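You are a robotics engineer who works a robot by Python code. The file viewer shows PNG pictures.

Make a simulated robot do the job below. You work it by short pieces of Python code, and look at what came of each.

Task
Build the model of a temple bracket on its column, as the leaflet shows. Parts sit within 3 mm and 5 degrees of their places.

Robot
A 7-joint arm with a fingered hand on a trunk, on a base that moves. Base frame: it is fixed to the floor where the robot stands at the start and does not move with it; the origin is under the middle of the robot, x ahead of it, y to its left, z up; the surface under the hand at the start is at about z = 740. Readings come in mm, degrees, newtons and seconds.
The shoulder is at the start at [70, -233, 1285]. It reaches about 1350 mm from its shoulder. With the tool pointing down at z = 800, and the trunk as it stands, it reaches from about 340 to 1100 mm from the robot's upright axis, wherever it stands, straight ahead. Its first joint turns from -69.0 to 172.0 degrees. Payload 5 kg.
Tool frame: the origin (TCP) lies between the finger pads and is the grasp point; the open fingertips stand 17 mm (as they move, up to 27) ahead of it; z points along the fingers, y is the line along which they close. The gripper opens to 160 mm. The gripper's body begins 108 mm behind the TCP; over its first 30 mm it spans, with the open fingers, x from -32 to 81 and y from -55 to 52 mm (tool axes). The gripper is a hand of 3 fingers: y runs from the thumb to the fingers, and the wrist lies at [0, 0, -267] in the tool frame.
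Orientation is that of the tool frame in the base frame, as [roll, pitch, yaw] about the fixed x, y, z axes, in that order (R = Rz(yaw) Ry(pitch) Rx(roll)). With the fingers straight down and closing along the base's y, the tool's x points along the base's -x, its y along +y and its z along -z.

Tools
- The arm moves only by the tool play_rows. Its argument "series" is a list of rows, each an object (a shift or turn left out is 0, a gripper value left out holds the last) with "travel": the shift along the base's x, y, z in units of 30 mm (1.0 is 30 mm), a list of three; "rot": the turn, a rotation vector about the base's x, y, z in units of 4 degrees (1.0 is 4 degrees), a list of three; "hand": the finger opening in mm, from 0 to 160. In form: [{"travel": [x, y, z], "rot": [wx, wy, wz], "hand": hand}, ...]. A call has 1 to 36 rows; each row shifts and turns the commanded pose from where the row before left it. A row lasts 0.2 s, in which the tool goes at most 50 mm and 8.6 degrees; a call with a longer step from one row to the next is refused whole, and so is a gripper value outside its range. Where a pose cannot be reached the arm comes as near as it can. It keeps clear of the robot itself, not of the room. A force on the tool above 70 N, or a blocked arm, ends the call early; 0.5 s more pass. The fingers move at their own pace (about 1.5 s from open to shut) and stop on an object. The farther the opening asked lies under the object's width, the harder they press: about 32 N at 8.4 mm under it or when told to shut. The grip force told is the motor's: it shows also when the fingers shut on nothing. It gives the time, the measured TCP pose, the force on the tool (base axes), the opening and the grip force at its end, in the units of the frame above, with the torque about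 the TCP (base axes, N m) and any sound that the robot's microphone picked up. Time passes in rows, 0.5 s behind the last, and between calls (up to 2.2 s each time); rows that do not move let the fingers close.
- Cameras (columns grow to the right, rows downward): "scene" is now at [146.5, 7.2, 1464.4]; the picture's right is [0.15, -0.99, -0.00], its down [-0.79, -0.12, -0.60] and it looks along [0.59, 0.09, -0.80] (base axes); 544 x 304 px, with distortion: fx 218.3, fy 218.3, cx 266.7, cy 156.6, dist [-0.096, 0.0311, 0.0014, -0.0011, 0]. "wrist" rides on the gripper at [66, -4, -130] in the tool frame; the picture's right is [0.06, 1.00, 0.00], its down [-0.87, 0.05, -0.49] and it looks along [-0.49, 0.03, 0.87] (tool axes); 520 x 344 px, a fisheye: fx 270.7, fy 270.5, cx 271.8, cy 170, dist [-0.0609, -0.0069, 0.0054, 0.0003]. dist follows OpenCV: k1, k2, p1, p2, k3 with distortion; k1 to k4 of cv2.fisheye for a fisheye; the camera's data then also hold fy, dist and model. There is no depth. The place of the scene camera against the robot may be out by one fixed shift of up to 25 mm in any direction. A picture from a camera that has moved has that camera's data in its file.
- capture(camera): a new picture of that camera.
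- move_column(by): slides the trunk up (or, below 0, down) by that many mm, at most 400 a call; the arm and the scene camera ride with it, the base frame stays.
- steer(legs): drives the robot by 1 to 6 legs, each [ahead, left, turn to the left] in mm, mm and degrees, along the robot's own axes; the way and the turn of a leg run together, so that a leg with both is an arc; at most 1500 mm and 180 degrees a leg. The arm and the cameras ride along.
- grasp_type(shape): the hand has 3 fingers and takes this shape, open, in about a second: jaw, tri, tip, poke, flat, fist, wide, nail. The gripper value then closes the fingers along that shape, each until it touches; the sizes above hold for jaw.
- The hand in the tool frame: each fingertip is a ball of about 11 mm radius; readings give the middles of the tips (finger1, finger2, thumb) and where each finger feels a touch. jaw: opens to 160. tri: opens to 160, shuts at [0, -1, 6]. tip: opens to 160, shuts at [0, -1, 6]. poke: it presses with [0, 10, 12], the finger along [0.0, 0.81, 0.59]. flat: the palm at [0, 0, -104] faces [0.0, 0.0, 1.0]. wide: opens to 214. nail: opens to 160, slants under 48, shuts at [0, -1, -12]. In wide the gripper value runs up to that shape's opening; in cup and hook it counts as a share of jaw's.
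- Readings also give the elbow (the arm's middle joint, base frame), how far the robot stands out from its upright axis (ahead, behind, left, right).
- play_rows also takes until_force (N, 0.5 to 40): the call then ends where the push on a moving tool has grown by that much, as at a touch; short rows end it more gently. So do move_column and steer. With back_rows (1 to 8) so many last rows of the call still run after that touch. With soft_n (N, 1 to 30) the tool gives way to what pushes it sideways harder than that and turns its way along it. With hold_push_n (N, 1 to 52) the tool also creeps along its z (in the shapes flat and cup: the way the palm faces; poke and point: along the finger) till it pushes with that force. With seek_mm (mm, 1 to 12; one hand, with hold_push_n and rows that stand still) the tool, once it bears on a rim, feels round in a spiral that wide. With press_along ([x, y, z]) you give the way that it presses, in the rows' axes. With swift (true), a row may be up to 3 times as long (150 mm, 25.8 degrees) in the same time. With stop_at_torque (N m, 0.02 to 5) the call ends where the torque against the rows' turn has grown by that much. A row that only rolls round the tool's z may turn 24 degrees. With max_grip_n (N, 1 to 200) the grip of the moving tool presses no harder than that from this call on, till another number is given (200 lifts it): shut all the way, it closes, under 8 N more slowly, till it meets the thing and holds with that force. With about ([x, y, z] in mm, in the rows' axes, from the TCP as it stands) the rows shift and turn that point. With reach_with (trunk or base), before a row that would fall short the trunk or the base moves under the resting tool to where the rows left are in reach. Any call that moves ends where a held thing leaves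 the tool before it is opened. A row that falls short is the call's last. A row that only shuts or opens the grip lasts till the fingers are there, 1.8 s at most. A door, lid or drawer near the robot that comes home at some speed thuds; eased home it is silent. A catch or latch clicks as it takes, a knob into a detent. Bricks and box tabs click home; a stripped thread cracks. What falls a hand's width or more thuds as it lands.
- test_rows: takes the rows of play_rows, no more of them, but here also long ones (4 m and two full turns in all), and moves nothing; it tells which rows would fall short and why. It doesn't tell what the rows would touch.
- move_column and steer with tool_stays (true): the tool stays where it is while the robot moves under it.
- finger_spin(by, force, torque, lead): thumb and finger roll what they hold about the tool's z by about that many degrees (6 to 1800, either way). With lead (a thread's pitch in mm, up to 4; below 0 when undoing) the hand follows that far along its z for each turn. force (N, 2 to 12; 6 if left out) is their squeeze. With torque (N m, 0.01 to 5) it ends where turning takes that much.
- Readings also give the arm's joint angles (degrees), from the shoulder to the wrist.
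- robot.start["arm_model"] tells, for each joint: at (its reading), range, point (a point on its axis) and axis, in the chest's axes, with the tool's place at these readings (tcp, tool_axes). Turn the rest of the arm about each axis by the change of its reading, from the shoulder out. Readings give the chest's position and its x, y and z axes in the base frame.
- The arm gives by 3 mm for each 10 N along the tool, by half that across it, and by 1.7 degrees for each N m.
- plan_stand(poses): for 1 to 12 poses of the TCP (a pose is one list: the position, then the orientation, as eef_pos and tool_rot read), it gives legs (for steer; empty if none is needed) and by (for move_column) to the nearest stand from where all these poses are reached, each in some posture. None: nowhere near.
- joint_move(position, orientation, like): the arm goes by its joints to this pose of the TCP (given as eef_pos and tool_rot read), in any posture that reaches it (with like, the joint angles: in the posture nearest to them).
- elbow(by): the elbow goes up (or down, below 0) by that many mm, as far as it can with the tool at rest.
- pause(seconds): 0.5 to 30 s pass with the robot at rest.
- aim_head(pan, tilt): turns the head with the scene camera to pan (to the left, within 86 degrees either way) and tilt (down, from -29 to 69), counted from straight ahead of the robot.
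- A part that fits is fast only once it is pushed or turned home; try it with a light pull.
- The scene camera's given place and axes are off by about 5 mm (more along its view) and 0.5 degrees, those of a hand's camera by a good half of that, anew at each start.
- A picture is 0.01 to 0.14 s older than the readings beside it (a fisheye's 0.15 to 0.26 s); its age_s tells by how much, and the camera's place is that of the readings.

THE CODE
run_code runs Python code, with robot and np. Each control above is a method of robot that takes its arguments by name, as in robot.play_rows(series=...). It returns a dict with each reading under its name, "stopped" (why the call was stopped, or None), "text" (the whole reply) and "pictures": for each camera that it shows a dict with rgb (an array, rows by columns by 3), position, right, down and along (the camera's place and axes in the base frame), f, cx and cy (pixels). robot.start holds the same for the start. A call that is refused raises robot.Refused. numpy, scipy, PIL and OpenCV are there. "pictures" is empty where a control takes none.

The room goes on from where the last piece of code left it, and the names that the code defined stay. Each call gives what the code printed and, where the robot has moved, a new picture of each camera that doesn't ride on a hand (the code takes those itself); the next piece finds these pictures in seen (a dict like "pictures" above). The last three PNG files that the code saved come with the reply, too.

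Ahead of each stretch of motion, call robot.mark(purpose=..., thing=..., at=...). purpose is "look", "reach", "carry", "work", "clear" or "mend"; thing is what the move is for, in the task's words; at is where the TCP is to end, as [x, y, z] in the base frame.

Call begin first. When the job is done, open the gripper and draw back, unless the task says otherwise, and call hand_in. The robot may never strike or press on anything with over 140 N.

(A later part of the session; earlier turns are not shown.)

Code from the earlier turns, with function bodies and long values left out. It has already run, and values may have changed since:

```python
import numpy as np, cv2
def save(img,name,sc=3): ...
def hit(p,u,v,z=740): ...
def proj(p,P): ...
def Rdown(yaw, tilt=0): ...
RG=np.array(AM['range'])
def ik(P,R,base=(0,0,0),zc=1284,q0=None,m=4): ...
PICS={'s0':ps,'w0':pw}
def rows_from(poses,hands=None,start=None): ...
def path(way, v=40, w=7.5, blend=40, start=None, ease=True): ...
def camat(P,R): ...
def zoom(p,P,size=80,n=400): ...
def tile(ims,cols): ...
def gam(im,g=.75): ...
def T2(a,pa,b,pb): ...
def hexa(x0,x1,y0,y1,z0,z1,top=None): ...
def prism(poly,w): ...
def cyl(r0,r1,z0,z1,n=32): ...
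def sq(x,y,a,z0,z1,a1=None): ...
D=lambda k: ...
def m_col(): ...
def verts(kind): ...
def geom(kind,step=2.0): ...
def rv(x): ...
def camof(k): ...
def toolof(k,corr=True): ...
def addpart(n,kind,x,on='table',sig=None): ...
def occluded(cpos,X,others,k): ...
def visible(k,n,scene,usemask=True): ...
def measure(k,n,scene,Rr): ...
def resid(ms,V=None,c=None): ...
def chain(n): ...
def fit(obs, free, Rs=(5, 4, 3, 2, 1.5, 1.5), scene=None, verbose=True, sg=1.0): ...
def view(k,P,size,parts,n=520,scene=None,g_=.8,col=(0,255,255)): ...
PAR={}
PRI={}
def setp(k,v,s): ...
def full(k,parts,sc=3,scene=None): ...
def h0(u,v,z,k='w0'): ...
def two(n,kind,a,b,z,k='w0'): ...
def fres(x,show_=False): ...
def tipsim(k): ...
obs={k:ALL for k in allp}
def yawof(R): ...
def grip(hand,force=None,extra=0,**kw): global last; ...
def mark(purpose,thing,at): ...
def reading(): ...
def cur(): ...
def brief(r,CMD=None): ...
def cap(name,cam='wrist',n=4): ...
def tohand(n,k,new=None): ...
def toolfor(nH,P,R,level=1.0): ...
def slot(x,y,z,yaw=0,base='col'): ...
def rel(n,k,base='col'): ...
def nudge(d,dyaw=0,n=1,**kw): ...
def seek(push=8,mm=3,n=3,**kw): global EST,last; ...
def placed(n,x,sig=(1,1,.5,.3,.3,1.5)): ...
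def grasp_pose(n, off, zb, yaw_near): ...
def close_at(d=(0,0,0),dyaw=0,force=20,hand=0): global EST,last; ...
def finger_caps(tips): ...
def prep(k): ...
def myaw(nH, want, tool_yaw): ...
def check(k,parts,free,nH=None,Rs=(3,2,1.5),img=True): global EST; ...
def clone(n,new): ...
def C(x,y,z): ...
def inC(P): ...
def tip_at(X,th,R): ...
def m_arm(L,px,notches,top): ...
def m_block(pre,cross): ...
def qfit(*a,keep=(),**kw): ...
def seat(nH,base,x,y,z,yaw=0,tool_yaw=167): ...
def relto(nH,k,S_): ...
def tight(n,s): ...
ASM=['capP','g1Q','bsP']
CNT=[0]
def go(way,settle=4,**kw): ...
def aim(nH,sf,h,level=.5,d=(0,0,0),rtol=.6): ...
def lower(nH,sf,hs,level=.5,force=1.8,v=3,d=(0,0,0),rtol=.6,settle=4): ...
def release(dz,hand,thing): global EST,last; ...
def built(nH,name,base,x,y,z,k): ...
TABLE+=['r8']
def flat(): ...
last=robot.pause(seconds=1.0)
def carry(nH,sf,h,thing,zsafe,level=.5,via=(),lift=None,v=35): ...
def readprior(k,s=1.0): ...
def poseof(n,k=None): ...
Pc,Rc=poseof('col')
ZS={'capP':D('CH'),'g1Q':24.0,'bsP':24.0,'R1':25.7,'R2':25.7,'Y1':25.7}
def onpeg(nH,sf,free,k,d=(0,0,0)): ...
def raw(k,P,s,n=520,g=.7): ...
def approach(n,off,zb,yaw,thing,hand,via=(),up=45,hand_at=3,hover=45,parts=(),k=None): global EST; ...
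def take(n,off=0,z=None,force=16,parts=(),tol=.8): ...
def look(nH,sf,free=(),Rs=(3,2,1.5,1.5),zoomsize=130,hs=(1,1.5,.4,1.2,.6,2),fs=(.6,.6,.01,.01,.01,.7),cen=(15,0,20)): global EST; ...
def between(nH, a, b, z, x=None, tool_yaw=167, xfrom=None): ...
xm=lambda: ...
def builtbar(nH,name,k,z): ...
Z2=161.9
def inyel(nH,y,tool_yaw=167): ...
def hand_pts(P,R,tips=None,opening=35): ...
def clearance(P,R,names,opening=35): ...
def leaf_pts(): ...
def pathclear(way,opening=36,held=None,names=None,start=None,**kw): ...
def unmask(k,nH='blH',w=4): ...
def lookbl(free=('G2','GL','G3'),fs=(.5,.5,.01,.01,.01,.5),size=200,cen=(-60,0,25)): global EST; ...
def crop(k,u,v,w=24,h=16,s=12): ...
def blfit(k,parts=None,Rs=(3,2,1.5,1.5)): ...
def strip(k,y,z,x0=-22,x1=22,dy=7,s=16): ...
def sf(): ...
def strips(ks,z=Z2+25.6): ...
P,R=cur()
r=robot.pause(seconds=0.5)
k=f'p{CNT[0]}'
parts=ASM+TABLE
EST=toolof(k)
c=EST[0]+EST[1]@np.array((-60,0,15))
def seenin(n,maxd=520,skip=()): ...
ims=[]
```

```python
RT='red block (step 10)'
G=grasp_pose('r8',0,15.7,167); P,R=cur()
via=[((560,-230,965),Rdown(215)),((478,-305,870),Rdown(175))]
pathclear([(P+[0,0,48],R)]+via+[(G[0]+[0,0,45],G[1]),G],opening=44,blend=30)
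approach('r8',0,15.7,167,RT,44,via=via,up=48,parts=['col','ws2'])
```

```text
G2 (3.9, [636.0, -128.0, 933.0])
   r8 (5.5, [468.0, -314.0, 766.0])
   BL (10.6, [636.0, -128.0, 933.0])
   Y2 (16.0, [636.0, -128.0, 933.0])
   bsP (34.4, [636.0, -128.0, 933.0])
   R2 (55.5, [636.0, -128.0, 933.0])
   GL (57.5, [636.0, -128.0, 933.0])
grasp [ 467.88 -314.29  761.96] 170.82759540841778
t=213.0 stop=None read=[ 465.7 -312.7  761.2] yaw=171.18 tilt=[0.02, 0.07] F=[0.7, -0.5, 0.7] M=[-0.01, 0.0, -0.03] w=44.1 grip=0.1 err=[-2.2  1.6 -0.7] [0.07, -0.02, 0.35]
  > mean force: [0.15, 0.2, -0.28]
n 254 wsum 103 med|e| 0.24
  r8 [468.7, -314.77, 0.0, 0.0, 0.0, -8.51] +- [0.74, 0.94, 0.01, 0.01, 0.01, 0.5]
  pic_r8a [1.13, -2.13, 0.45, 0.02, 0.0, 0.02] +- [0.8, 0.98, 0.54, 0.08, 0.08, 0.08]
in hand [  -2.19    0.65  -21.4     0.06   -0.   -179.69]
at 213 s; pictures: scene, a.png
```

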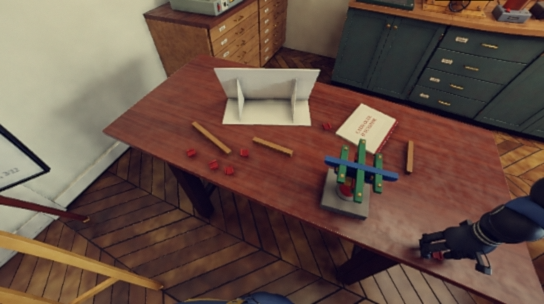

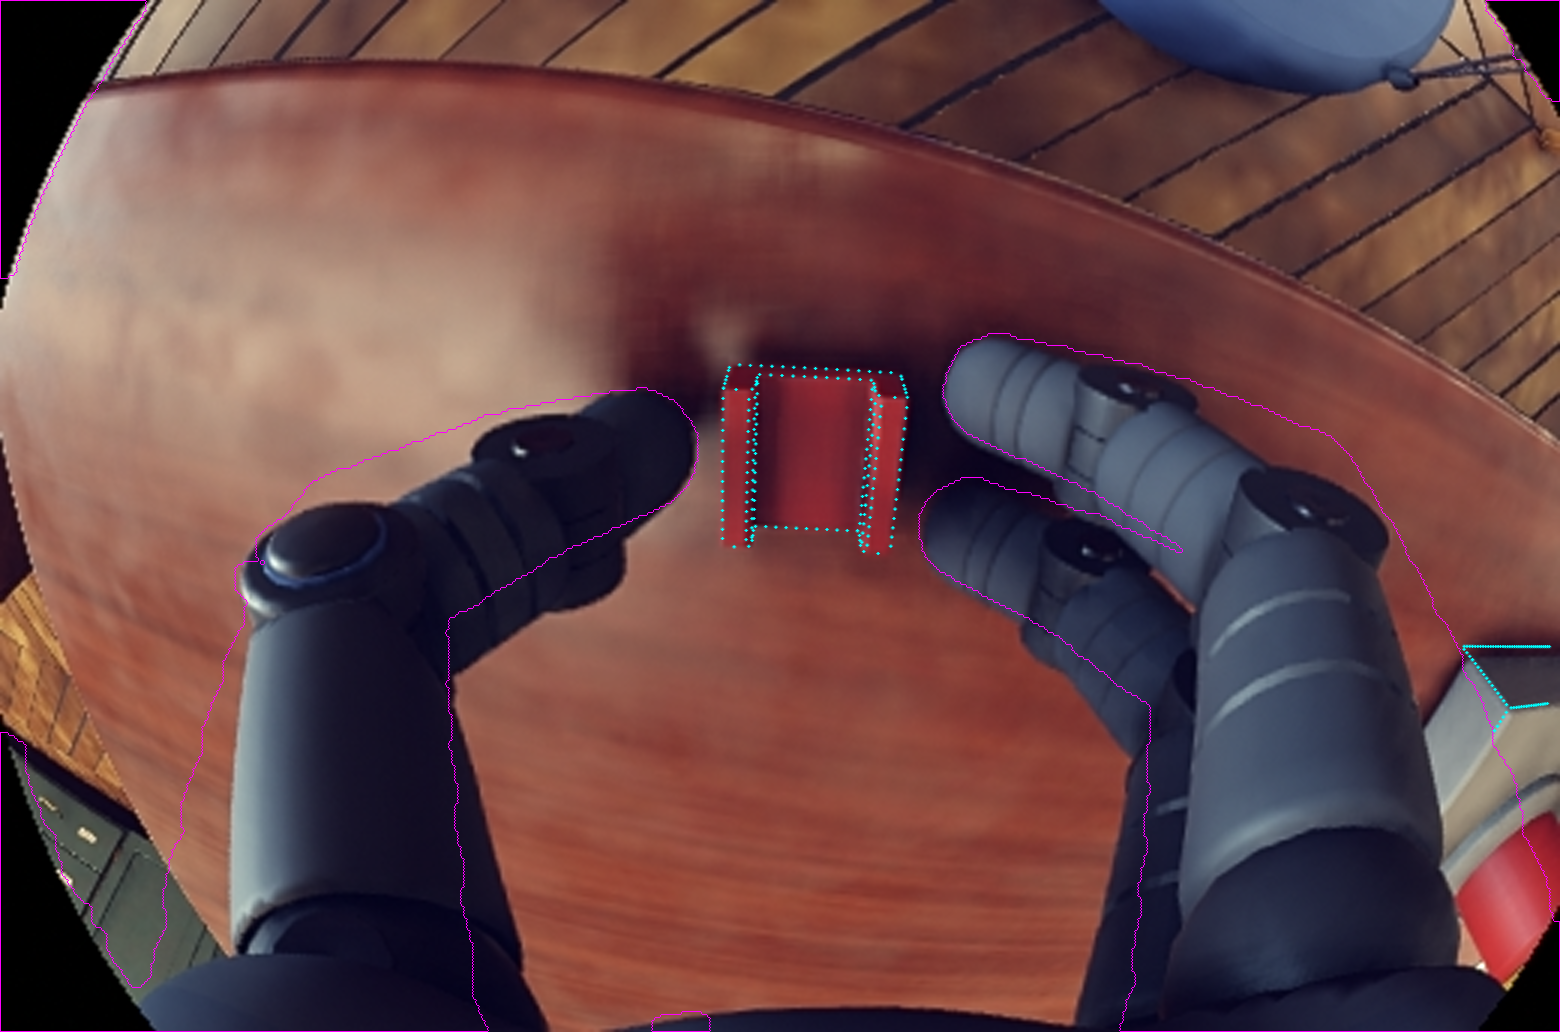

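```python
def carry2(nH,sf,h,thing,via,lift=45,level=.5,v=35,zs=990,opening=32,dry=False,over=22,blend=40):
    Ps,Rs_=sf(); T=toolfor(nH,Ps+[0,0,h],Rs_,level); P,R=cur(); print('hover',T[0],yawof(T[1]))
    way=[(P+[0,0,lift],R)]+list(via)+[((T[0][0],T[0][1],max(zs,T[0][2]+over)),T[1]),T]
    pathclear(way,opening=opening,held=nH,blend=blend)
    if dry: return way
    mark('carry',thing,T[0]-[0,0,h]); r=go(way,blend=blend,v=v); assert not r['stopped']
take('r8',off=0,z=-20.8,force=16,parts=['col'])
TABLE.remove('r8')
sf=lambda: seat('r8H','GL',-D('pxl'),0,25.7)
save(view('r8b','r8H',80,['r8H'],600),'a.png',1)
carry2('r8H',sf,10.5,RT,[((505,-200,985),Rdown(168))],dry=True)
```

```text
t=214.5 stop=None read=[ 468.6 -314.3  761. ] yaw=171.20 tilt=[0.05, 0.06] F=[0.3, 0.2, -0.9] M=[0.0, 0.02, 0.01] w=28.1 grip=15.6
  > touch: [[15.0, 16.4, 5.9], [-13.7, 16.0, 6.0], [0.0, -16.4, 5.3]]
  tips [[15.3, 25.1, 5.7], [-14.9, 24.8, 5.9], [0.5, -25.3, 4.6]]
n 237 wsum 90 med|e| 0.26
  r8H [0.72, -0.59, -20.61, 0.59, 0.06, -179.5] +- [0.29, 0.41, 0.56, 1.23, 0.47, 0.65]
bottom over table 0.2
anchor [-20.72   0.05  -0.01]
hover [557.49 -15.76 959.36] 167.175878498961
   GL* (8.7, [557.0, -16.0, 959.0])
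   GL (19.3, [557.0, -16.0, 959.0])
   G3 (24.9, [557.0, -16.0, 959.0])
   G2 (31.3, [557.0, -16.0, 959.0])
   R2* (35.3, [557.0, -16.0, 959.0])
   G3* (37.4, [557.0, -16.0, 959.0])
   R2 (37.6, [557.0, -16.0, 959.0])
at 215 s; pictures: scene, a.png
```

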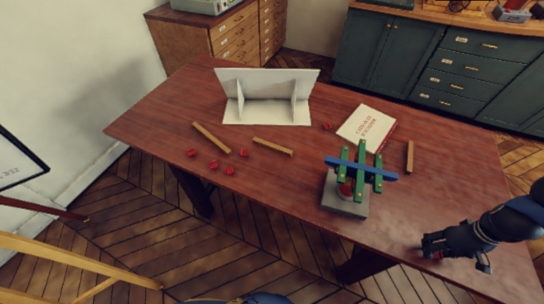

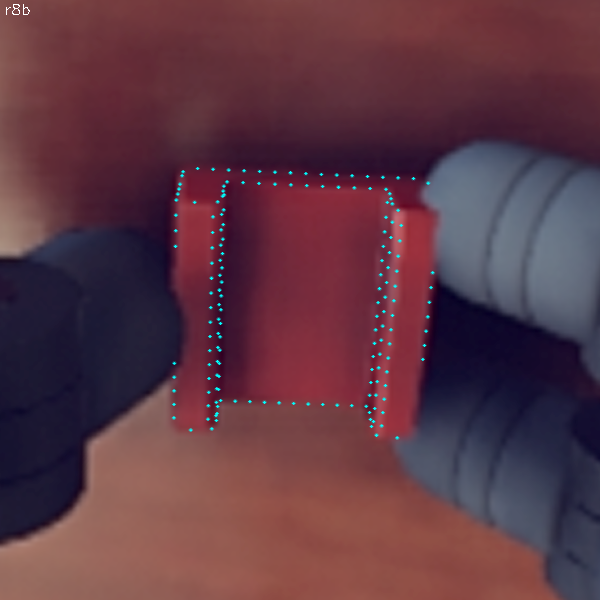

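```python
carry2('r8H',sf,10.5,RT,[((505,-200,985),Rdown(168))])
T2F=['GL','G2','G3','BL']
k=look('r8H',sf,T2F,fs=(.6,.5,.01,.01,.01,.4),zoomsize=170,cen=(-15,0,25))
```

```text
hover [557.49 -15.76 959.36] 167.175878498961
   GL* (8.7, [557.0, -16.0, 959.0])
   GL (19.3, [557.0, -16.0, 959.0])
   G3 (24.9, [557.0, -16.0, 959.0])
   G2 (31.3, [557.0, -16.0, 959.0])
   R2* (35.3, [557.0, -16.0, 959.0])
   G3* (37.4, [557.0, -16.0, 959.0])
   R2 (37.6, [557.0, -16.0, 959.0])
t=216.5 stop=None read=[ 497.1 -233.6  933.6] yaw=168.73 tilt=[-0.34, 0.03] F=[0.5, -1.3, -0.2] M=[0.04, -0.02, -0.01] w=28.1 grip=15.8 err=[ -60.4 -217.8  -25.8] [-0.26, 0.37, 1.55]
  > touch: [[15.5, 15.6, 5.7], [-13.4, 16.5, 5.7], [0.0, -16.2, 4.8]]
  > out of reach, approached as far as the arm can: row 7 (row 7: joint 4, 5 at its end (1 is at the shoulder); short by 25.0 mm and 1.0 degrees)
n 1004 wsum 378 med|e| 0.27
  r8H [0.57, -0.8, -20.65, 0.34, 0.05, -179.76] +- [0.22, 0.35, 0.36, 1.02, 0.54, 0.6]
  GL [-0.59, 0.91, 161.9, 0.0, 0.0, 0.44] +- [0.39, 0.42, 0.01, 0.01, 0.01, 0.3]
  G2 [-1.25, -53.23, 161.9, 0.0, 0.0, 0.47] +- [0.6, 0.5, 0.01, 0.01, 0.01, 0.4]
  G3 [-1.18, 54.83, 161.9, 0.0, 0.0, 180.46] +- [0.43, 0.44, 0.01, 0.01, 0.01, 0.38]
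  BL [-0.29, 0.58, 161.9, 0.0, 0.0, 90.39] +- [0.5, 0.48, 0.01, 0.01, 0.01, 0.33]
p41 held vs seat [ -10.19 -225.35  -14.39   -0.35    0.31    1.3 ]
at 216 s; pictures: scene, b.png
```

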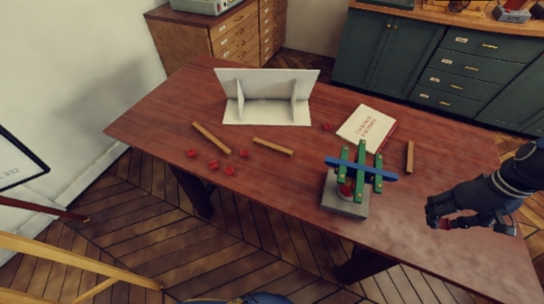

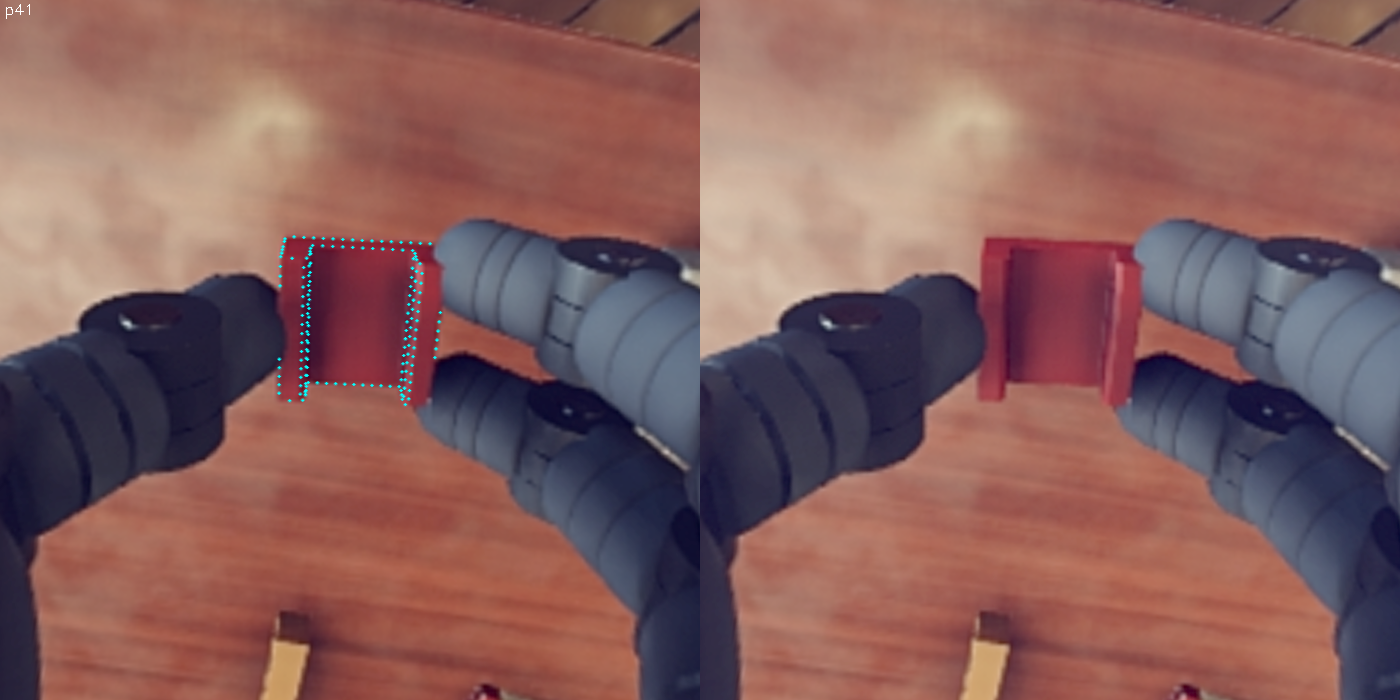

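```python
print(last['joint angles'],last['elbow'],last['chest position']); print(RG)
Ps,Rs_=sf(); T=toolfor('r8H',Ps+[0,0,10.5],Rs_,.5)
print(robot.test_rows(series=rows_from(path([((T[0][0],T[0][1],985),T[1]),T])))['text'])
def pz(P,yaw): return [float(x) for x in P]+[180.,0.,float((yaw+180)%360-180)]
poses={'GLnear':(C(-102,0,0)*[1,1,0]+[0,0,985],167),'GLnear_lo':(C(-102,0,0)*[1,1,0]+[0,0,948],167),'G2near':(C(-54,-54,0)*[1,1,0]+[0,0,990],167),'G3near':(C(-54,54,0)*[1,1,0]+[0,0,990],167),'mid':(C(0,0,0)*[1,1,0]+[0,0,1020],167)}
for n,zb,yw in (('r6',15.7,167),('r2',15.7,167),('r3',15.7,167),('r4',15.7,167),('r5',15.7,167),('wl',18,200),('ws1',18,220),('ws2',18,167)):
    G=grasp_pose(n,0,zb,yw); poses[n]=(G[0],yawof(G[1]))
print(robot.plan_stand(poses=[pz(*v) for v in list(poses.values())[:12]])['text'])
q0=np.array(last['joint angles'],float)
for base,zc in (((95.1,212.9,-2.7),1285),((95.1,212.9,-2.7),1385),((95.1,212.9,-2.7),1450),((45,213,-2.7),1285),((45,213,-2.7),1350)):
    print(base,zc)
    for n,(P,yw) in poses.items():
        q,e=ik(P,Rdown(yw),base,zc,q0=np.array([114,38,-121,125,-66,7,94.]),m=1)
        print('   ',n,round(yw),round(e,1),np.round(q).astype(int).tolist())
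```

```text
[122.4, 79.1, -124.8, 144.2, -84.0, 1.1, 71.9] [256.0, -575.7, 1344.1] [97.9, 206.3, 1289.2]
[[ -66.  170.]
 [ -23.  147.]
 [-147.  147.]
 [   2.  144.]
 [ -84.   84.]
 [-115.  115.]
 [-172.  172.]]
would fall short: row 1, 2, 3, 4, 5 (row 1: joint 3, 4 at its end (1 is at the shoulder); short by 10.0 mm and 0.0 degrees; another posture of the arm reaches the last pose; with reach_with the robot looks for a place from which the rows are in reach)
fingertips at the last pose, as now bent (base frame): [[548.0, 12.0, 952.0], [577.0, 5.0, 952.0], [552.0, -39.0, 954.0]]
legs: [[0.0, 75.0, 0.0]]
by: -200.0
(95.1, 212.9, -2.7) 1285
    GLnear 167 8.8 [136, 35, -140, 143, -50, 9, 104]
    GLnear_lo 167 5.2 [132, 34, -142, 143, -48, 4, 104]
    G2near 167 0.0 [123, 53, -122, 140, -72, 9, 93]
    G3near 167 0.0 [120, 39, -118, 137, -68, 10, 104]
    mid 167 0.0 [123, 46, -120, 132, -71, 14, 93]
    r6 194 0.0 [100, 16, -136, 73, -50, 21, 44]
    r2 190 0.0 [97, -2, -122, 88, -58, 8, 78]
    r3 201 0.0 [97, -6, -120, 96, -58, 4, 78]
    r4 124 0.0 [90, -10, -112, 85, -68, 2, 149]
    r5 125 0.0 [87, -22, -111, 62, -71, 7, 138]
    wl 233 0.0 [95, -22, -127, 58, -58, 24, 30]
    ws1 250 0.0 [103, 3, -132, 91, -48, 13, 15]
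    ws2 161 0.0 [103, 50, -135, 86, -56, 11, 53]
(95.1, 212.9, -2.7) 1385
    GLnear 167 0.0 [111, 43, -125, 142, -65, -5, 103]
    GLnear_lo 167 0.0 [107, 42, -126, 140, -64, -10, 102]
    G2near 167 0.0 [113, 51, -127, 137, -67, -3, 91]
    G3near 167 0.0 [110, 37, -122, 135, -65, -1, 103]
    mid 167 0.0 [114, 44, -124, 130, -67, 3, 92]
    r6 194 0.0 [93, 13, -139, 67, -44, 20, 44]
    r2 190 0.0 [90, -4, -126, 82, -54, 5, 75]
    r3 201 0.0 [90, -8, -125, 90, -55, 0, 74]
    r4 124 0.0 [83, -11, -115, 79, -65, -3, 144]
    r5 125 0.0 [72, -22, -99, 50, -77, -11, 125]
    wl 233 0.0 [80, -22, -117, 45, -66, 10, 16]
    ws1 250 0.0 [92, 4, -130, 84, -50, 6, 10]
    ws2 161 0.0 [94, 47, -134, 81, -49, 9, 52]
(95.1, 212.9, -2.7) 1450
    GLnear 167 0.0 [104, 42, -127, 139, -63, -13, 101]
    GLnear_lo 167 0.0 [100, 41, -129, 136, -61, -16, 99]
    G2near 167 0.0 [107, 50, -129, 135, -63, -9, 89]
    G3near 167 0.0 [104, 36, -125, 132, -62, -8, 101]
    mid 167 0.0 [109, 43, -126, 128, -63, -3, 91]
    r6 194 0.0 [86, 13, -135, 60, -46, 17, 39]
    r2 190 0.0 [85, -6, -129, 77, -51, 4, 73]
    r3 201 0.0 [85, -9, -128, 85, -52, -1, 72]
    r4 124 0.0 [77, -12, -117, 73, -63, -5, 140]
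    r5 125 4.3 [59, -22, -83, 42, -78, -32, 111]
    wl 233 1.7 [58, -22, -63, 29, -75, -46, -19]
    ws1 250 0.0 [91, -2, -140, 80, -40, 9, 13]
    ws2 161 0.0 [90, 43, -138, 76, -43, 10, 53]
(45, 213, -2.7) 1285
    GLnear 167 0.0 [121, 44, -120, 138, -69, 9, 100]
    GLnear_lo 167 0.0 [117, 43, -122, 138, -67, 5, 100]
    G2near 167 0.0 [122, 50, -122, 133, -71, 10, 89]
    G3near 167 0.0 [119, 38, -118, 130, -68, 11, 99]
    mid 167 0.0 [122, 43, -120, 125, -71, 15, 88]
    r6 194 0.0 [99, 11, -141, 63, -47, 29, 43]
    r2 190 0.0 [97, -4, -124, 81, -57, 13, 74]
    r3 201 0.0 [98, -6, -121, 90, -57, 8, 73]
    r4 124 0.0 [90, -10, -112, 78, -68, 5, 143]
    r5 125 3.3 [77, -22, -93, 48, -83, -10, 122]
    wl 233 2.4 [79, -22, -94, 35, -81, -5, 1]
    ws1 250 0.0 [103, 1, -135, 83, -46, 18, 12]
    ws2 161 0.0 [101, 45, -135, 78, -55, 15, 51]
(45, 213, -2.7) 1350
    GLnear 167 0.0 [114, 43, -123, 137, -66, 1, 99]
    GLnear_lo 167 0.0 [111, 42, -124, 136, -65, -3, 98]
    G2near 167 0.0 [116, 50, -125, 132, -68, 3, 88]
    G3near 167 0.0 [113, 37, -121, 129, -66, 5, 98]
    mid 167 0.0 [117, 43, -122, 125, -68, 9, 88]
    r6 194 0.0 [94, 9, -143, 59, -44, 28, 43]
    r2 190 0.0 [90, -4, -122, 76, -59, 8, 70]
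    r3 201 0.0 [93, -8, -124, 86, -55, 5, 71]
    r4 124 0.0 [85, -11, -114, 74, -66, 2, 140]
    r5 125 8.1 [70, -22, -89, 44, -81, -19, 116]
    wl 233 9.0 [73, -22, -88, 31, -79, -15, -5]
    ws1 250 0.0 [94, 3, -129, 78, -52, 11, 6]
    ws2 161 0.0 [95, 43, -134, 75, -51, 14, 51]
at 216 s; pictures: scene
```

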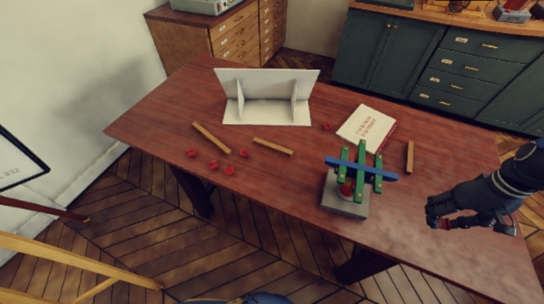

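```python
ps=cap('sc_fl','scene')
for u,v in ((487,860),(265,662),(625,655),(1040,850),(200,630)): print((u,v),np.round(hit(PICS['sc_now'],u/3,v/3,0)))
print('table edge',np.round(hit(PICS['sc_now'],308/3,395/3,740)),np.round(hit(PICS['sc_now'],1100/3,740/3,740)),np.round(hit(PICS['sc_now'],1480/3,905/3,740)))
for z in (300,600,900): print('easel',z,np.round(hit(PICS['sc_now'],0,715/3,z)),np.round(hit(PICS['sc_now'],350/3,825/3,z)))
print(last['text'])
for base,zc in (((95,333,-2.7),1289),((95,363,-2.7),1289),((70,313,-2.7),1289),((60,333,-2.7),1289),((95,333,-10),1289),((95,213,-2.7),1410)):
    print(base,zc)
    for n,(P,yw) in poses.items():
        if n in ('GLnear_lo','r2','r3','ws1','mid'): continue
        q,e=ik(P,Rdown(yw),base,zc,q0=np.array([114,38,-121,125,-66,7,94.]),m=1)
        print('   ',n,round(yw),round(e,1),np.round(q).astype(int).tolist())
```

```text
(487, 860) [306. 857.   0.]
(265, 662) [ 637. 1559.    0.]
(625, 655) [760. 684.   0.]
(1040, 850) [ 438. -244.    0.]
(200, 630) [ 694. 1780.    0.]
table edge [ 860. 1075.  740.] [453. -90. 740.] [ 326. -440.  740.]
easel 300 [ 411. 1721.  300.] [312. 974. 300.]
easel 600 [ 368. 1334.  600.] [294. 779. 600.]
easel 900 [325. 947. 900.] [277. 584. 900.]
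time: 216.5
eef_pos: [497.3, -234.1, 933.7]
tool_rot: [180.0, -0.4, 168.8]
wrist_force: [0.5, -1.3, -0.2]
moment: [0.04, -0.02, -0.01]
width: 28.1
finger_force: 15.8
shape: tip
fingertips: [[14.5, 23.5, 5.4], [-15.4, 24.4, 6.5], [0.5, -25.3, 4.6]]
touch: [[15.5, 15.6, 5.7], [-13.4, 16.5, 5.7], [0.0, -16.2, 4.8]]
joint angles: [122.4, 79.1, -124.8, 144.2, -84.0, 1.1, 71.9]
elbow: [256.0, -575.7, 1344.1]
out of reach, approached as far as the arm can: row 7 (row 7: joint 4, 5 at its end (1 is at the shoulder); short by 25.0 mm and 1.0 degrees)
joints allow a turn about the tool's z of: [100.0, -240.0]
trunk travel left (down, up): [-676.0, 264.0]
robot x, y, heading: [95.0, 212.9, -2.7]
stands out: [489.0, 280.0, 280.0, 873.0]
chest position: [97.9, 206.3, 1289.2]
chest axes: [[0.9989, -0.0474, -0.0023], [0.0475, 0.9989, 0.0056], [0.002, -0.0057, 1.0]]
head pan, tilt: [8.5, 52.9]
(95, 333, -2.7) 1289
    GLnear 167 0.0 [125, 62, -124, 143, -76, 8, 87]
    G2near 167 0.0 [126, 67, -125, 135, -80, 9, 75]
    G3near 167 0.0 [123, 53, -123, 136, -72, 9, 89]
    r6 194 0.0 [99, 24, -135, 72, -52, 20, 34]
    r4 124 0.0 [92, 2, -113, 97, -66, -1, 148]
    r5 125 0.0 [90, -9, -113, 79, -68, 5, 142]
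    wl 233 0.0 [96, -9, -124, 73, -58, 16, 29]
    ws2 161 0.0 [103, 53, -138, 76, -54, 16, 42]
(95, 363, -2.7) 1289
    GLnear 167 0.0 [125, 66, -124, 141, -78, 8, 82]
    G2near 167 0.0 [126, 71, -124, 134, -82, 8, 70]
    G3near 167 0.0 [124, 57, -124, 135, -74, 9, 85]
    r6 194 0.0 [99, 26, -135, 71, -52, 21, 32]
    r4 124 0.0 [92, 5, -114, 100, -66, -2, 148]
    r5 125 0.0 [91, -6, -113, 83, -67, 4, 142]
    wl 233 0.0 [97, -6, -124, 76, -57, 15, 29]
    ws2 161 0.0 [103, 53, -140, 73, -54, 18, 39]
(70, 313, -2.7) 1289
    GLnear 167 0.0 [124, 58, -124, 140, -74, 8, 88]
    G2near 167 0.0 [125, 63, -125, 133, -77, 9, 77]
    G3near 167 0.0 [122, 50, -122, 133, -71, 10, 90]
    r6 194 0.0 [98, 21, -137, 67, -51, 23, 35]
    r4 124 0.0 [91, 0, -113, 92, -67, 1, 146]
    r5 125 0.0 [90, -12, -113, 73, -68, 7, 139]
    wl 233 0.0 [98, -14, -131, 68, -51, 23, 31]
    ws2 161 0.0 [102, 49, -138, 74, -54, 18, 43]
(60, 333, -2.7) 1289
    GLnear 167 0.0 [124, 60, -124, 138, -75, 8, 85]
    G2near 167 0.0 [125, 64, -125, 131, -78, 9, 73]
    G3near 167 0.0 [122, 52, -123, 132, -72, 10, 86]
    r6 194 0.0 [98, 21, -136, 64, -52, 24, 32]
    r4 124 0.0 [92, 2, -114, 93, -66, 1, 144]
    r5 125 0.0 [90, -10, -113, 74, -67, 7, 138]
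    wl 233 0.1 [96, -11, -126, 67, -57, 20, 26]
    ws2 161 0.0 [101, 49, -138, 70, -54, 20, 41]
(95, 333, -10) 1289
    GLnear 167 0.0 [122, 52, -122, 139, -71, 8, 86]
    G2near 167 0.0 [123, 56, -125, 132, -74, 10, 75]
    G3near 167 0.0 [120, 44, -121, 132, -69, 10, 88]
    r6 194 0.0 [100, 12, -141, 67, -46, 27, 37]
    r4 124 0.0 [91, -6, -113, 93, -67, 0, 145]
    r5 125 0.0 [90, -18, -113, 74, -68, 6, 138]
    wl 233 0.0 [97, -19, -126, 67, -56, 20, 27]
    ws2 161 0.0 [100, 42, -137, 72, -54, 19, 42]
(95, 213, -2.7) 1410
    GLnear 167 0.0 [108, 42, -126, 141, -65, -8, 102]
    G2near 167 0.0 [111, 50, -128, 136, -65, -5, 91]
    G3near 167 0.0 [108, 37, -123, 134, -64, -4, 102]
    r6 194 0.0 [90, 14, -136, 64, -47, 18, 41]
    r4 124 0.0 [81, -11, -116, 77, -64, -4, 143]
    r5 125 0.3 [64, -22, -88, 45, -81, -25, 117]
    wl 233 0.0 [75, -22, -110, 40, -70, 2, 9]
    ws2 161 0.0 [92, 46, -135, 79, -47, 9, 52]
at 216 s; pictures: none, as the robot has not moved
```

```python
mark('carry',RT,T[0]-[0,0,10.5])
last=robot.steer(legs=[[-50,90,0]]); brief(last); print(last['robot x, y, heading'],last['joint angles']); EST=reading()
Ps,Rs_=sf(); T=toolfor('r8H',Ps+[0,0,10.5],Rs_,.5)
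way=[((520,-105,972),Rdown(168)),((T[0][0],T[0][1]-5,984),T[1]),T]
pathclear(way,opening=32,held='r8H')
print(robot.test_rows(series=rows_from(path(way,v=35)))['text'])
```

```text
t=218.0 stop=None read=[ 451.3 -138.7  934.3] yaw=168.77 tilt=[-0.33, -0.06] F=[-0.2, 0.2, -0.7] M=[-0.01, -0.02, 0.02] w=28.1 grip=16.1
  > touch: [[14.8, 16.1, 5.8], [-14.3, 16.4, 6.0], [0.4, -15.5, 4.8]]
[49.5, 308.0, -2.9] [122.4, 79.0, -124.7, 144.3, -84.0, 1.2, 72.1]
   GL* (8.7, [557.0, -16.0, 959.0])
   GL (19.5, [557.0, -16.0, 959.0])
   G3 (24.9, [557.0, -16.0, 959.0])
   G2 (31.2, [557.0, -16.0, 959.0])
   R2* (35.2, [557.0, -16.0, 959.0])
   G3* (37.2, [557.0, -16.0, 959.0])
   R2 (37.6, [557.0, -16.0, 959.0])
every row is in reach
fingertips at the last pose, as now bent (base frame): [[548.0, 9.0, 954.0], [578.0, 2.0, 954.0], [552.0, -42.0, 955.0]]
at 218 s; pictures: scene
```

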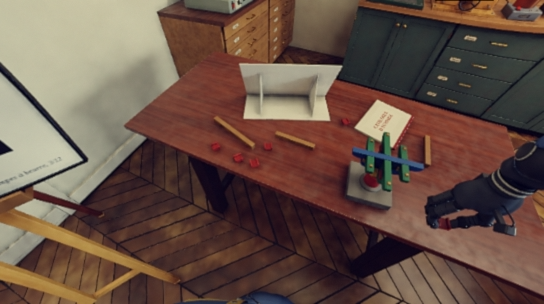

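```python
k='st1'; cap(k); obs[k]=ASM+TABLE
PRI['pic_'+k]=(PRI['pic_'+k][0],np.array([6,6,2,.08,.08,.4]))
qfit({k:ASM+TABLE},['pic_'+k],Rs=(8,6,4,3,2,1.5),keep=['pic_'+k],scene={k:['r8H']+ASM+TABLE})
save(full(k,ASM+TABLE),'a.png',1)
if np.linalg.norm(PAR['pic_'+k][:3])<5:
    EST=toolof(k)
    go(way,v=35,blend=40); print(last['joint angles'])
    k=look('r8H',sf,T2F,fs=(.6,.5,.01,.01,.01,.4),zoomsize=170,cen=(-15,0,25)); print(PAR['pic_'+k])
```

```text
n 1256 wsum 364 med|e| 0.24
  pic_st1 [1.94, -4.36, -2.18, 0.08, 0.08, -0.05] +- [0.65, 0.37, 0.39, 0.06, 0.06, 0.06]
at 218 s; pictures: a.png
```

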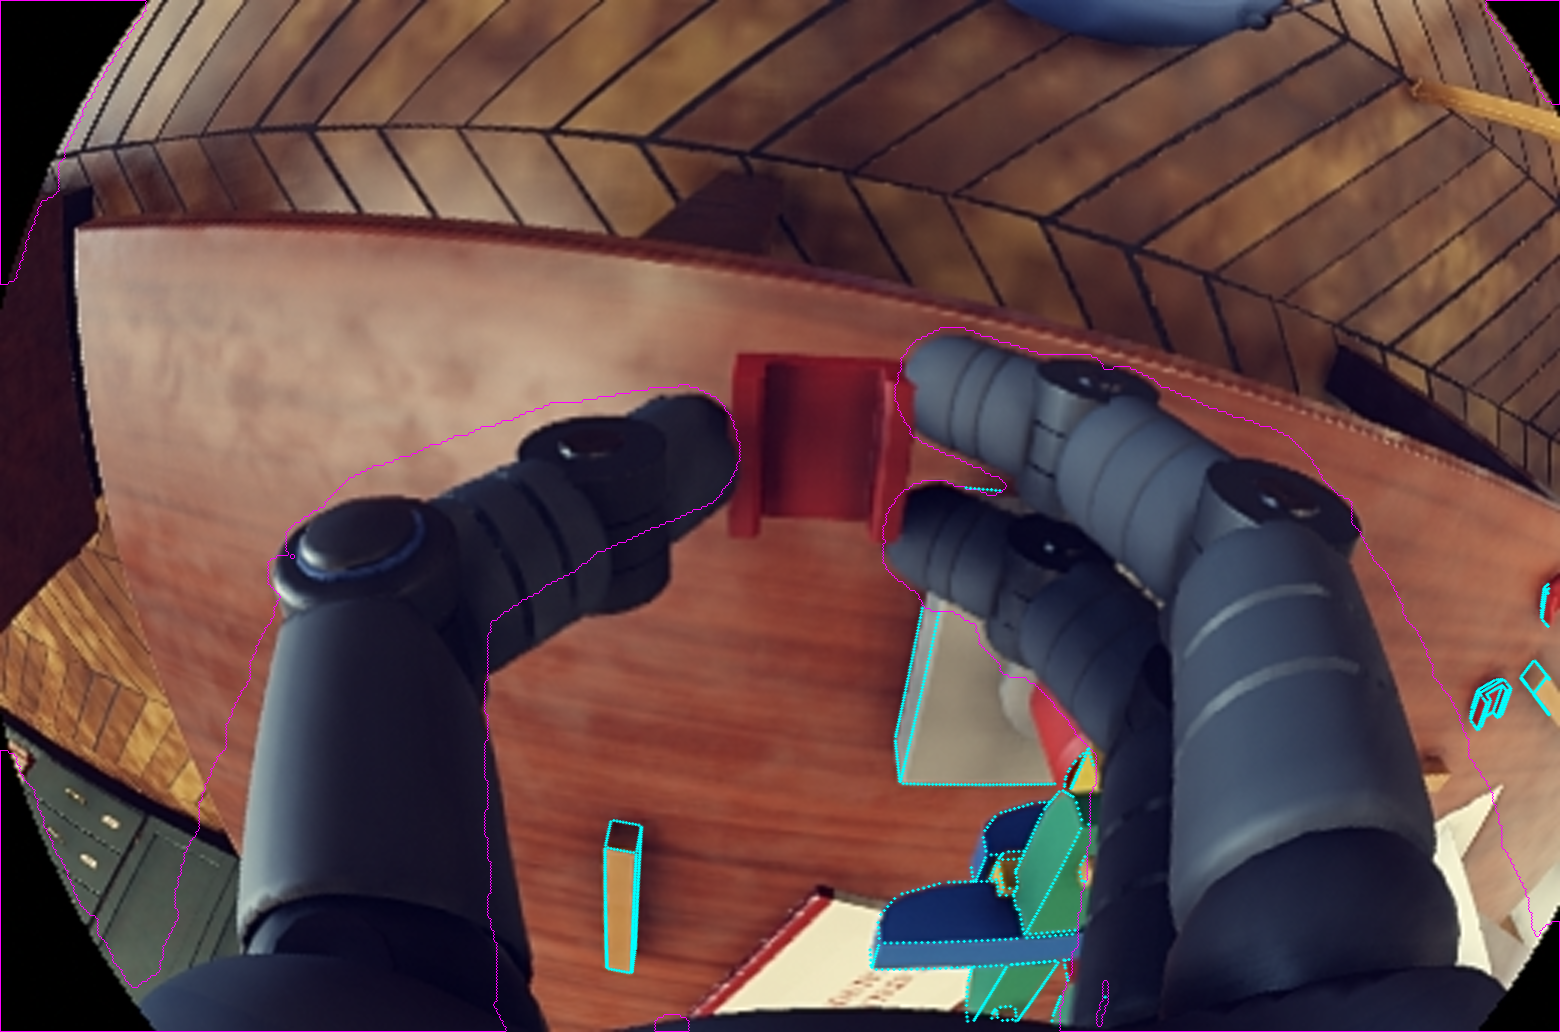

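```python
print('before step',np.round(PAR['pic_p41'],2),'after',np.round(PAR['pic_st1'],2))
EST=toolof('st1')
T=toolfor('r8H',Ps+[0,0,11.5],Rs_,.5)
way=[((520,-105,974),Rdown(168)),((T[0][0],T[0][1]-5,985),T[1]),T]
go(way,v=35,blend=40); print(last['joint angles'])
EST=(T[0],EST[1])
k=look('r8H',sf,T2F,fs=(.6,.5,.01,.01,.01,.4),zoomsize=170,cen=(-15,0,25)); print(np.round(PAR['pic_'+k],2))
```

```text
before step [ 1.07 -0.46  1.04  0.    0.01  0.1 ] after [ 1.94 -4.36 -2.18  0.08  0.08 -0.05]
t=220.3 stop=None read=[555.  -13.6 961.4] yaw=167.75 tilt=[0.23, 0.31] F=[-0.3, 0.4, 0.0] M=[0.0, 0.03, 0.0] w=28.1 grip=16.1 err=[-2.4  2.3  1. ] [0.14, -0.22, 0.3]
  > mean force: [0.18, 0.12, 0.01]
  > touch: [[14.8, 16.0, 6.3], [-14.0, 15.8, 5.7], [0.9, -17.0, 4.1]]
[117.6, 56.2, -119.5, 138.3, -74.8, 5.2, 88.5]
n 2532 wsum 1021 med|e| 0.23
  r8H [0.54, -0.83, -20.65, 0.24, 0.04, -179.72] +- [0.23, 0.35, 0.36, 1.03, 0.55, 0.61]
  GL [-0.43, 0.63, 161.9, 0.0, 0.0, 0.42] +- [0.27, 0.16, 0.01, 0.01, 0.01, 0.09]
  G2 [-0.52, -53.31, 161.9, 0.0, 0.0, 0.41] +- [0.28, 0.19, 0.01, 0.01, 0.01, 0.2]
  G3 [-1.12, 54.51, 161.9, 0.0, 0.0, 180.4] +- [0.28, 0.2, 0.01, 0.01, 0.01, 0.19]
  BL [-0.23, 0.61, 161.9, 0.0, 0.0, 90.44] +- [0.21, 0.43, 0.01, 0.01, 0.01, 0.14]
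p42 held vs seat [-3.    2.48 12.95  0.05 -0.17  0.23]
[ 1.51 -0.05  0.79  0.02 -0.01 -0.08]
at 220 s; pictures: scene, b.png
```

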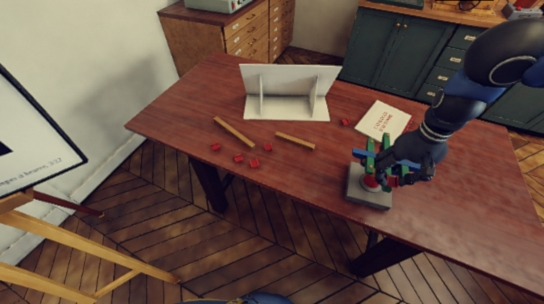

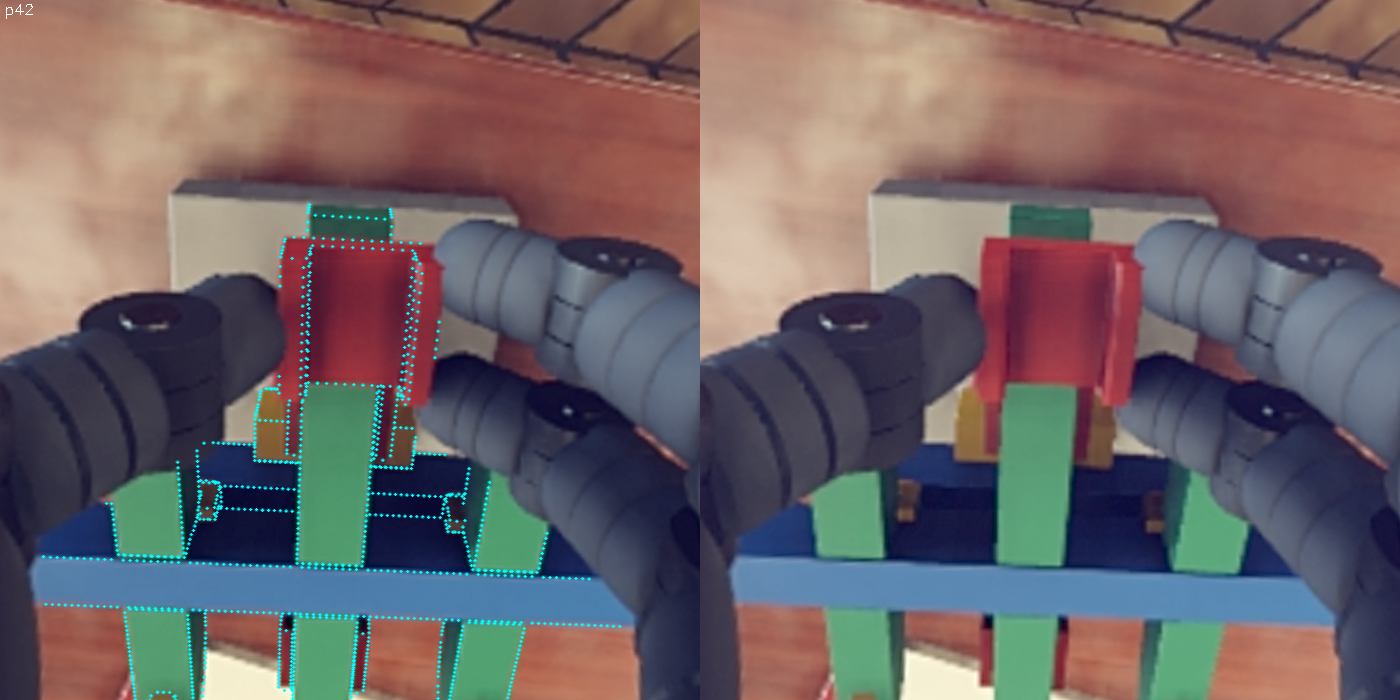

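```python
def onpeg2(nH,sf,free,k,d=(0,0,0),**kw):
    e=relto(nH,k,sf())
    for it in range(3):
        if np.linalg.norm(e[:2]-np.array(d[:2]))<(1.0 if it==0 else 1.2) and abs(e[5])<2: break
        lower(nH,sf,[8.6],d=d); k=look(nH,sf,free,fs=(.3,.3,.01,.01,.01,.3),**kw); e=relto(nH,k,sf())
    else: print('not aligned'); return k
    lower(nH,sf,[min(8.2,e[2]),3.8],v=2.0,d=d)
    return look(nH,sf,free,fs=(.3,.3,.4,.5,.6,.3),**kw)
k=onpeg2('r8H',sf,T2F,k,zoomsize=150,cen=(-10,0,25))
```

```text
t=221.9 stop=None read=[558.1 -17.3 959. ] yaw=167.73 tilt=[0.2, 0.3] F=[0.2, -0.1, 0.5] M=[0.01, 0.04, -0.01] w=27.3 grip=16.1 err=[ 0.6 -1.1  1.5] [0.01, -0.02, 0.1]
  > mean force: [0.2, 0.05, -0.19]
  > touch: [[14.5, 16.0, 5.6], [-13.6, 16.0, 6.2], [0.3, -16.5, 4.6]]
n 2539 wsum 1025 med|e| 0.26
  r8H [0.55, -0.78, -20.68, 0.19, 0.01, -179.76] +- [0.23, 0.35, 0.36, 1.04, 0.56, 0.64]
  GL [-0.39, 0.69, 161.9, 0.0, 0.0, 0.37] +- [0.2, 0.14, 0.01, 0.01, 0.01, 0.08]
  G2 [-0.37, -53.41, 161.9, 0.0, 0.0, 0.35] +- [0.21, 0.16, 0.01, 0.01, 0.01, 0.18]
  G3 [-1.08, 54.59, 161.9, 0.0, 0.0, 180.43] +- [0.22, 0.17, 0.01, 0.01, 0.01, 0.19]
  BL [-0.15, 0.6, 161.9, 0.0, 0.0, 90.42] +- [0.17, 0.27, 0.01, 0.01, 0.01, 0.13]
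p43 held vs seat [ 0.84 -0.4   9.14  0.07 -0.15  0.21]
t=223.5 stop=None read=[557.2 -17.3 954.3] yaw=167.76 tilt=[0.22, 0.33] F=[-0.4, -0.7, -0.6] M=[0.02, 0.0, 0.01] w=27.3 grip=16.0 err=[-0.4 -1.2  1.5] [0.07, -0.04, 0.16]
  > mean force: [0.18, 0.28, 0.82]
  > touch: [[14.7, 16.2, 5.6], [-13.5, 15.6, 6.5], [0.2, -16.3, 5.0]]
n 2467 wsum 986 med|e| 0.21
  r8H [0.6, -0.48, -20.67, 0.01, -0.01, -179.91] +- [0.23, 0.35, 0.36, 1.03, 0.54, 0.61]
  GL [-0.4, 0.59, 161.8, 0.11, -0.17, 0.7] +- [0.25, 0.2, 0.28, 0.41, 0.26, 0.08]
  G2 [-0.38, -53.49, 161.96, 0.06, -0.12, 0.42] +- [0.26, 0.21, 0.28, 0.4, 0.33, 0.18]
  G3 [-1.07, 54.65, 162.01, 0.03, -0.22, 180.47] +- [0.26, 0.21, 0.27, 0.4, 0.33, 0.19]
  BL [-0.14, 0.6, 161.95, -0.04, -0.21, 90.43] +- [0.26, 0.28, 0.27, 0.26, 0.4, 0.26]
p44 held vs seat [-0.22 -0.48  5.39  0.27 -0.16 -0.28]
at 224 s; pictures: scene, b.png
```

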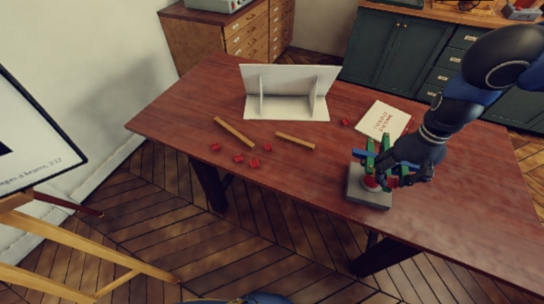

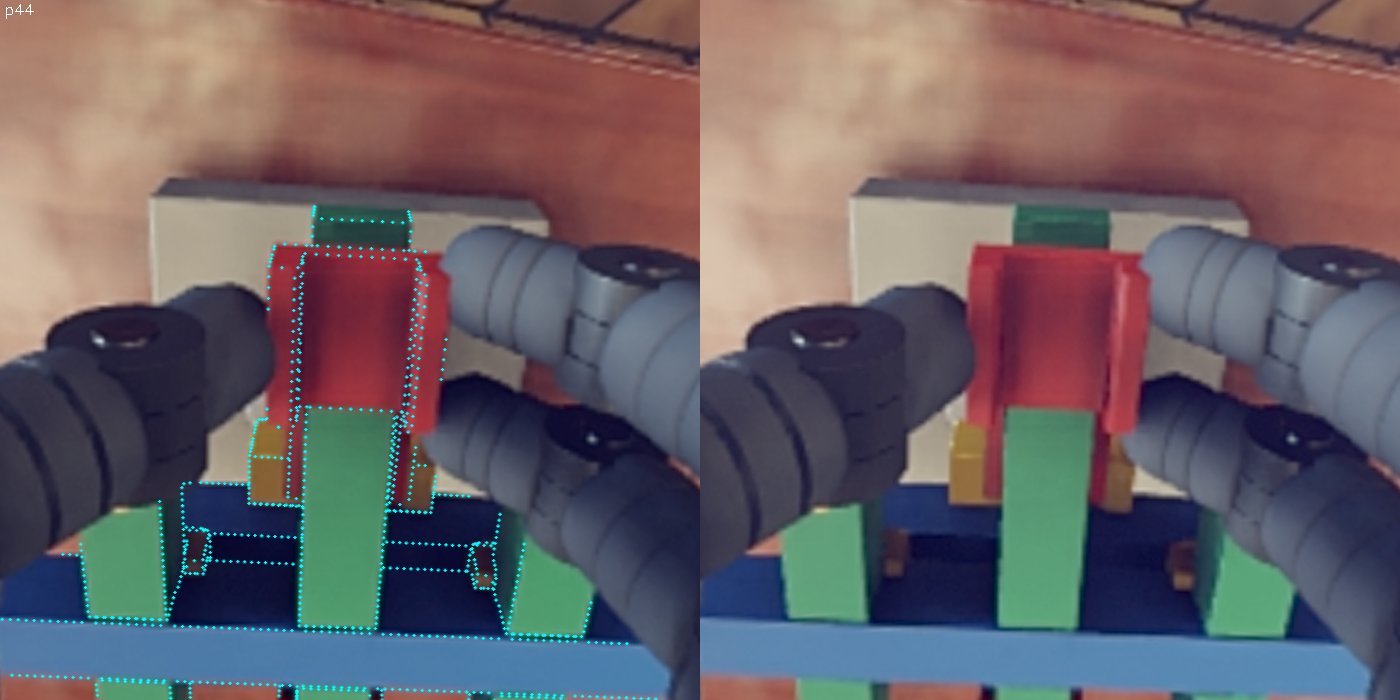

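```python
flat(); P,R=cur()
go([(P+Rc@[.1,1.0,0],R),(P+Rc@[.1,1.0,-2],R)],v=1.1,blend=.1,ease=False,settle=4,until_force=1.8)
k=look('r8H',sf,T2F,fs=(.3,.3,.4,.5,.6,.3),zoomsize=150,cen=(-10,0,25))
```

```text
t=225.1 stop=None read=[557.3 -17.2 953.2] yaw=167.74 tilt=[0.24, 0.27] F=[1.1, -0.4, -0.3] M=[-0.02, -0.01, -0.02] w=27.3 grip=16.2 err=[-0.1 -1.2  1.3] [-0.01, -0.07, 0.15]
  > mean force: [0.12, 0.16, -0.12]
  > touch: [[14.9, 16.4, 6.6], [-14.5, 15.8, 5.7], [-0.4, -15.6, 4.8]]
n 2450 wsum 1002 med|e| 0.22
  r8H [0.62, -0.42, -20.69, 0.11, -0.02, -180.02] +- [0.23, 0.35, 0.36, 1.04, 0.55, 0.64]
  GL [-0.35, 0.62, 161.92, -0.04, -0.06, 0.54] +- [0.25, 0.2, 0.28, 0.41, 0.25, 0.08]
  G2 [-0.28, -53.52, 162.14, -0.01, -0.0, 0.46] +- [0.26, 0.2, 0.28, 0.39, 0.32, 0.18]
  G3 [-1.06, 54.76, 162.02, -0.04, -0.03, 180.48] +- [0.26, 0.21, 0.28, 0.4, 0.33, 0.19]
  BL [-0.06, 0.59, 162.06, -0.12, 0.0, 90.46] +- [0.26, 0.28, 0.27, 0.26, 0.4, 0.26]
p45 held vs seat [ 0.07 -0.03  3.28  0.14 -0.16 -0.22]
at 225 s; pictures: scene, b.png
```

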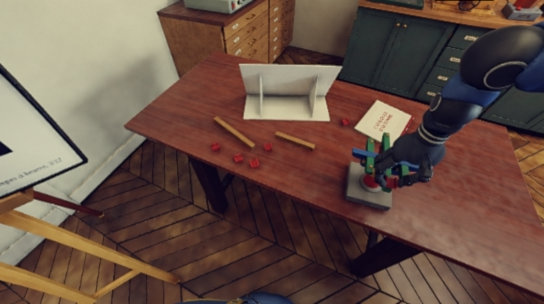

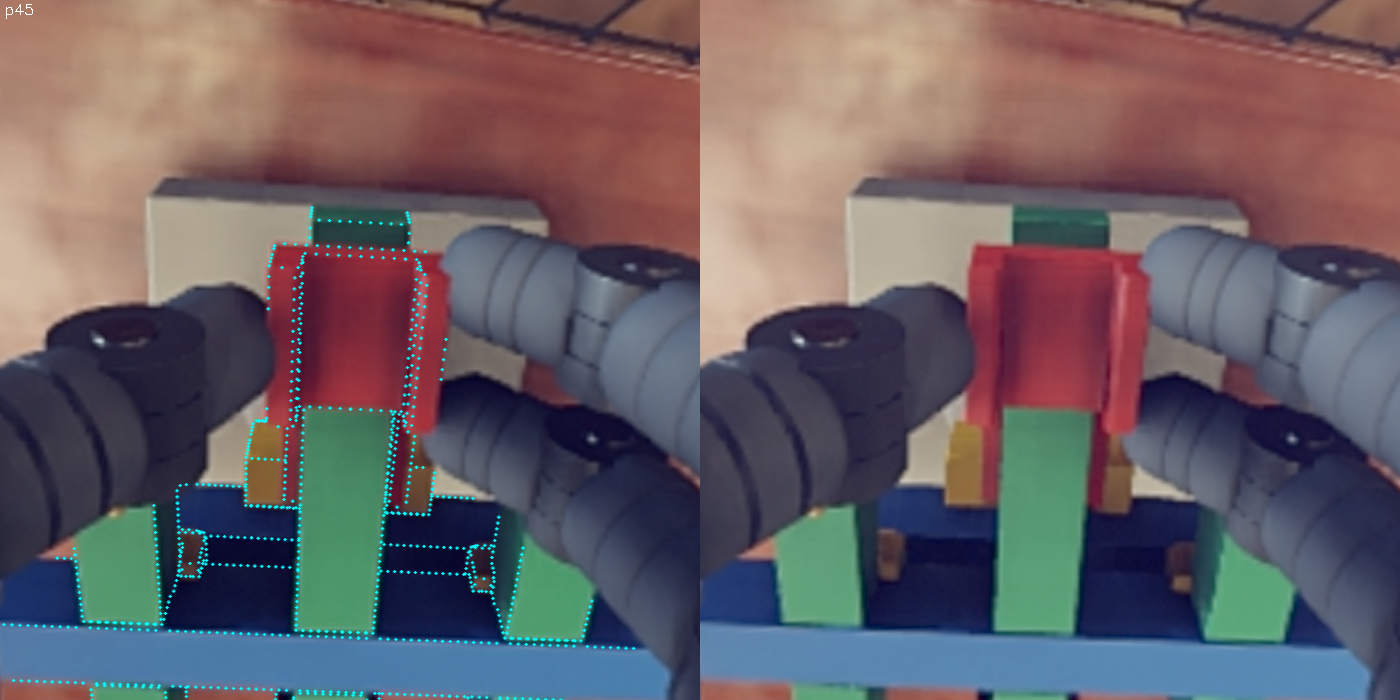

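```python
def setred(nH,name,base,x,k):
    e=relto(nH,k,sf()); flat(); built(nH,name,base,x,0,25.7,k); ZS[name]=25.7
    release(e[2]-.5,46,RT)
    robot.pause(seconds=.5)
    kk=look(None,None,[name],fs=None,zoomsize=150,cen=(-10,0,25)); print(name,rel(name,None)); flat(); return kk
k=setred('r8H','RA','GL',-D('pxl'),k)
```

```text
t=225.7 stop=None read=[558.6 -16.4 949.7] yaw=167.72 tilt=[0.16, 0.29] F=[-1.4, 0.2, -0.5] M=[0.01, -0.03, -0.01] w=27.3 grip=16.1
  > touch: [[15.2, 15.8, 5.0], [-13.3, 15.2, 5.7], [0.0, -16.4, 4.5]]
t=226.9 stop=None read=[558.5 -16.4 949.8] yaw=167.73 tilt=[0.22, 0.29] F=[-0.7, 0.3, 0.7] M=[0.01, -0.01, -0.02] w=46.0 grip=0.1
  > mean force: [0.03, -0.04, 0.11]
  tips [[14.9, 32.4, 6.0], [-14.9, 32.4, 6.7], [0.2, -34.3, 5.4]]
n 2488 wsum 1110 med|e| 0.25
  RA [-101.77, 0.24, 25.71, -0.48, 0.16, 359.54] +- [0.39, 0.4, 0.62, 1.24, 0.96, 0.52]
RA [-102.12   -0.1   187.61   -0.48    0.16    0.07]
at 227 s; pictures: scene, b.png
```

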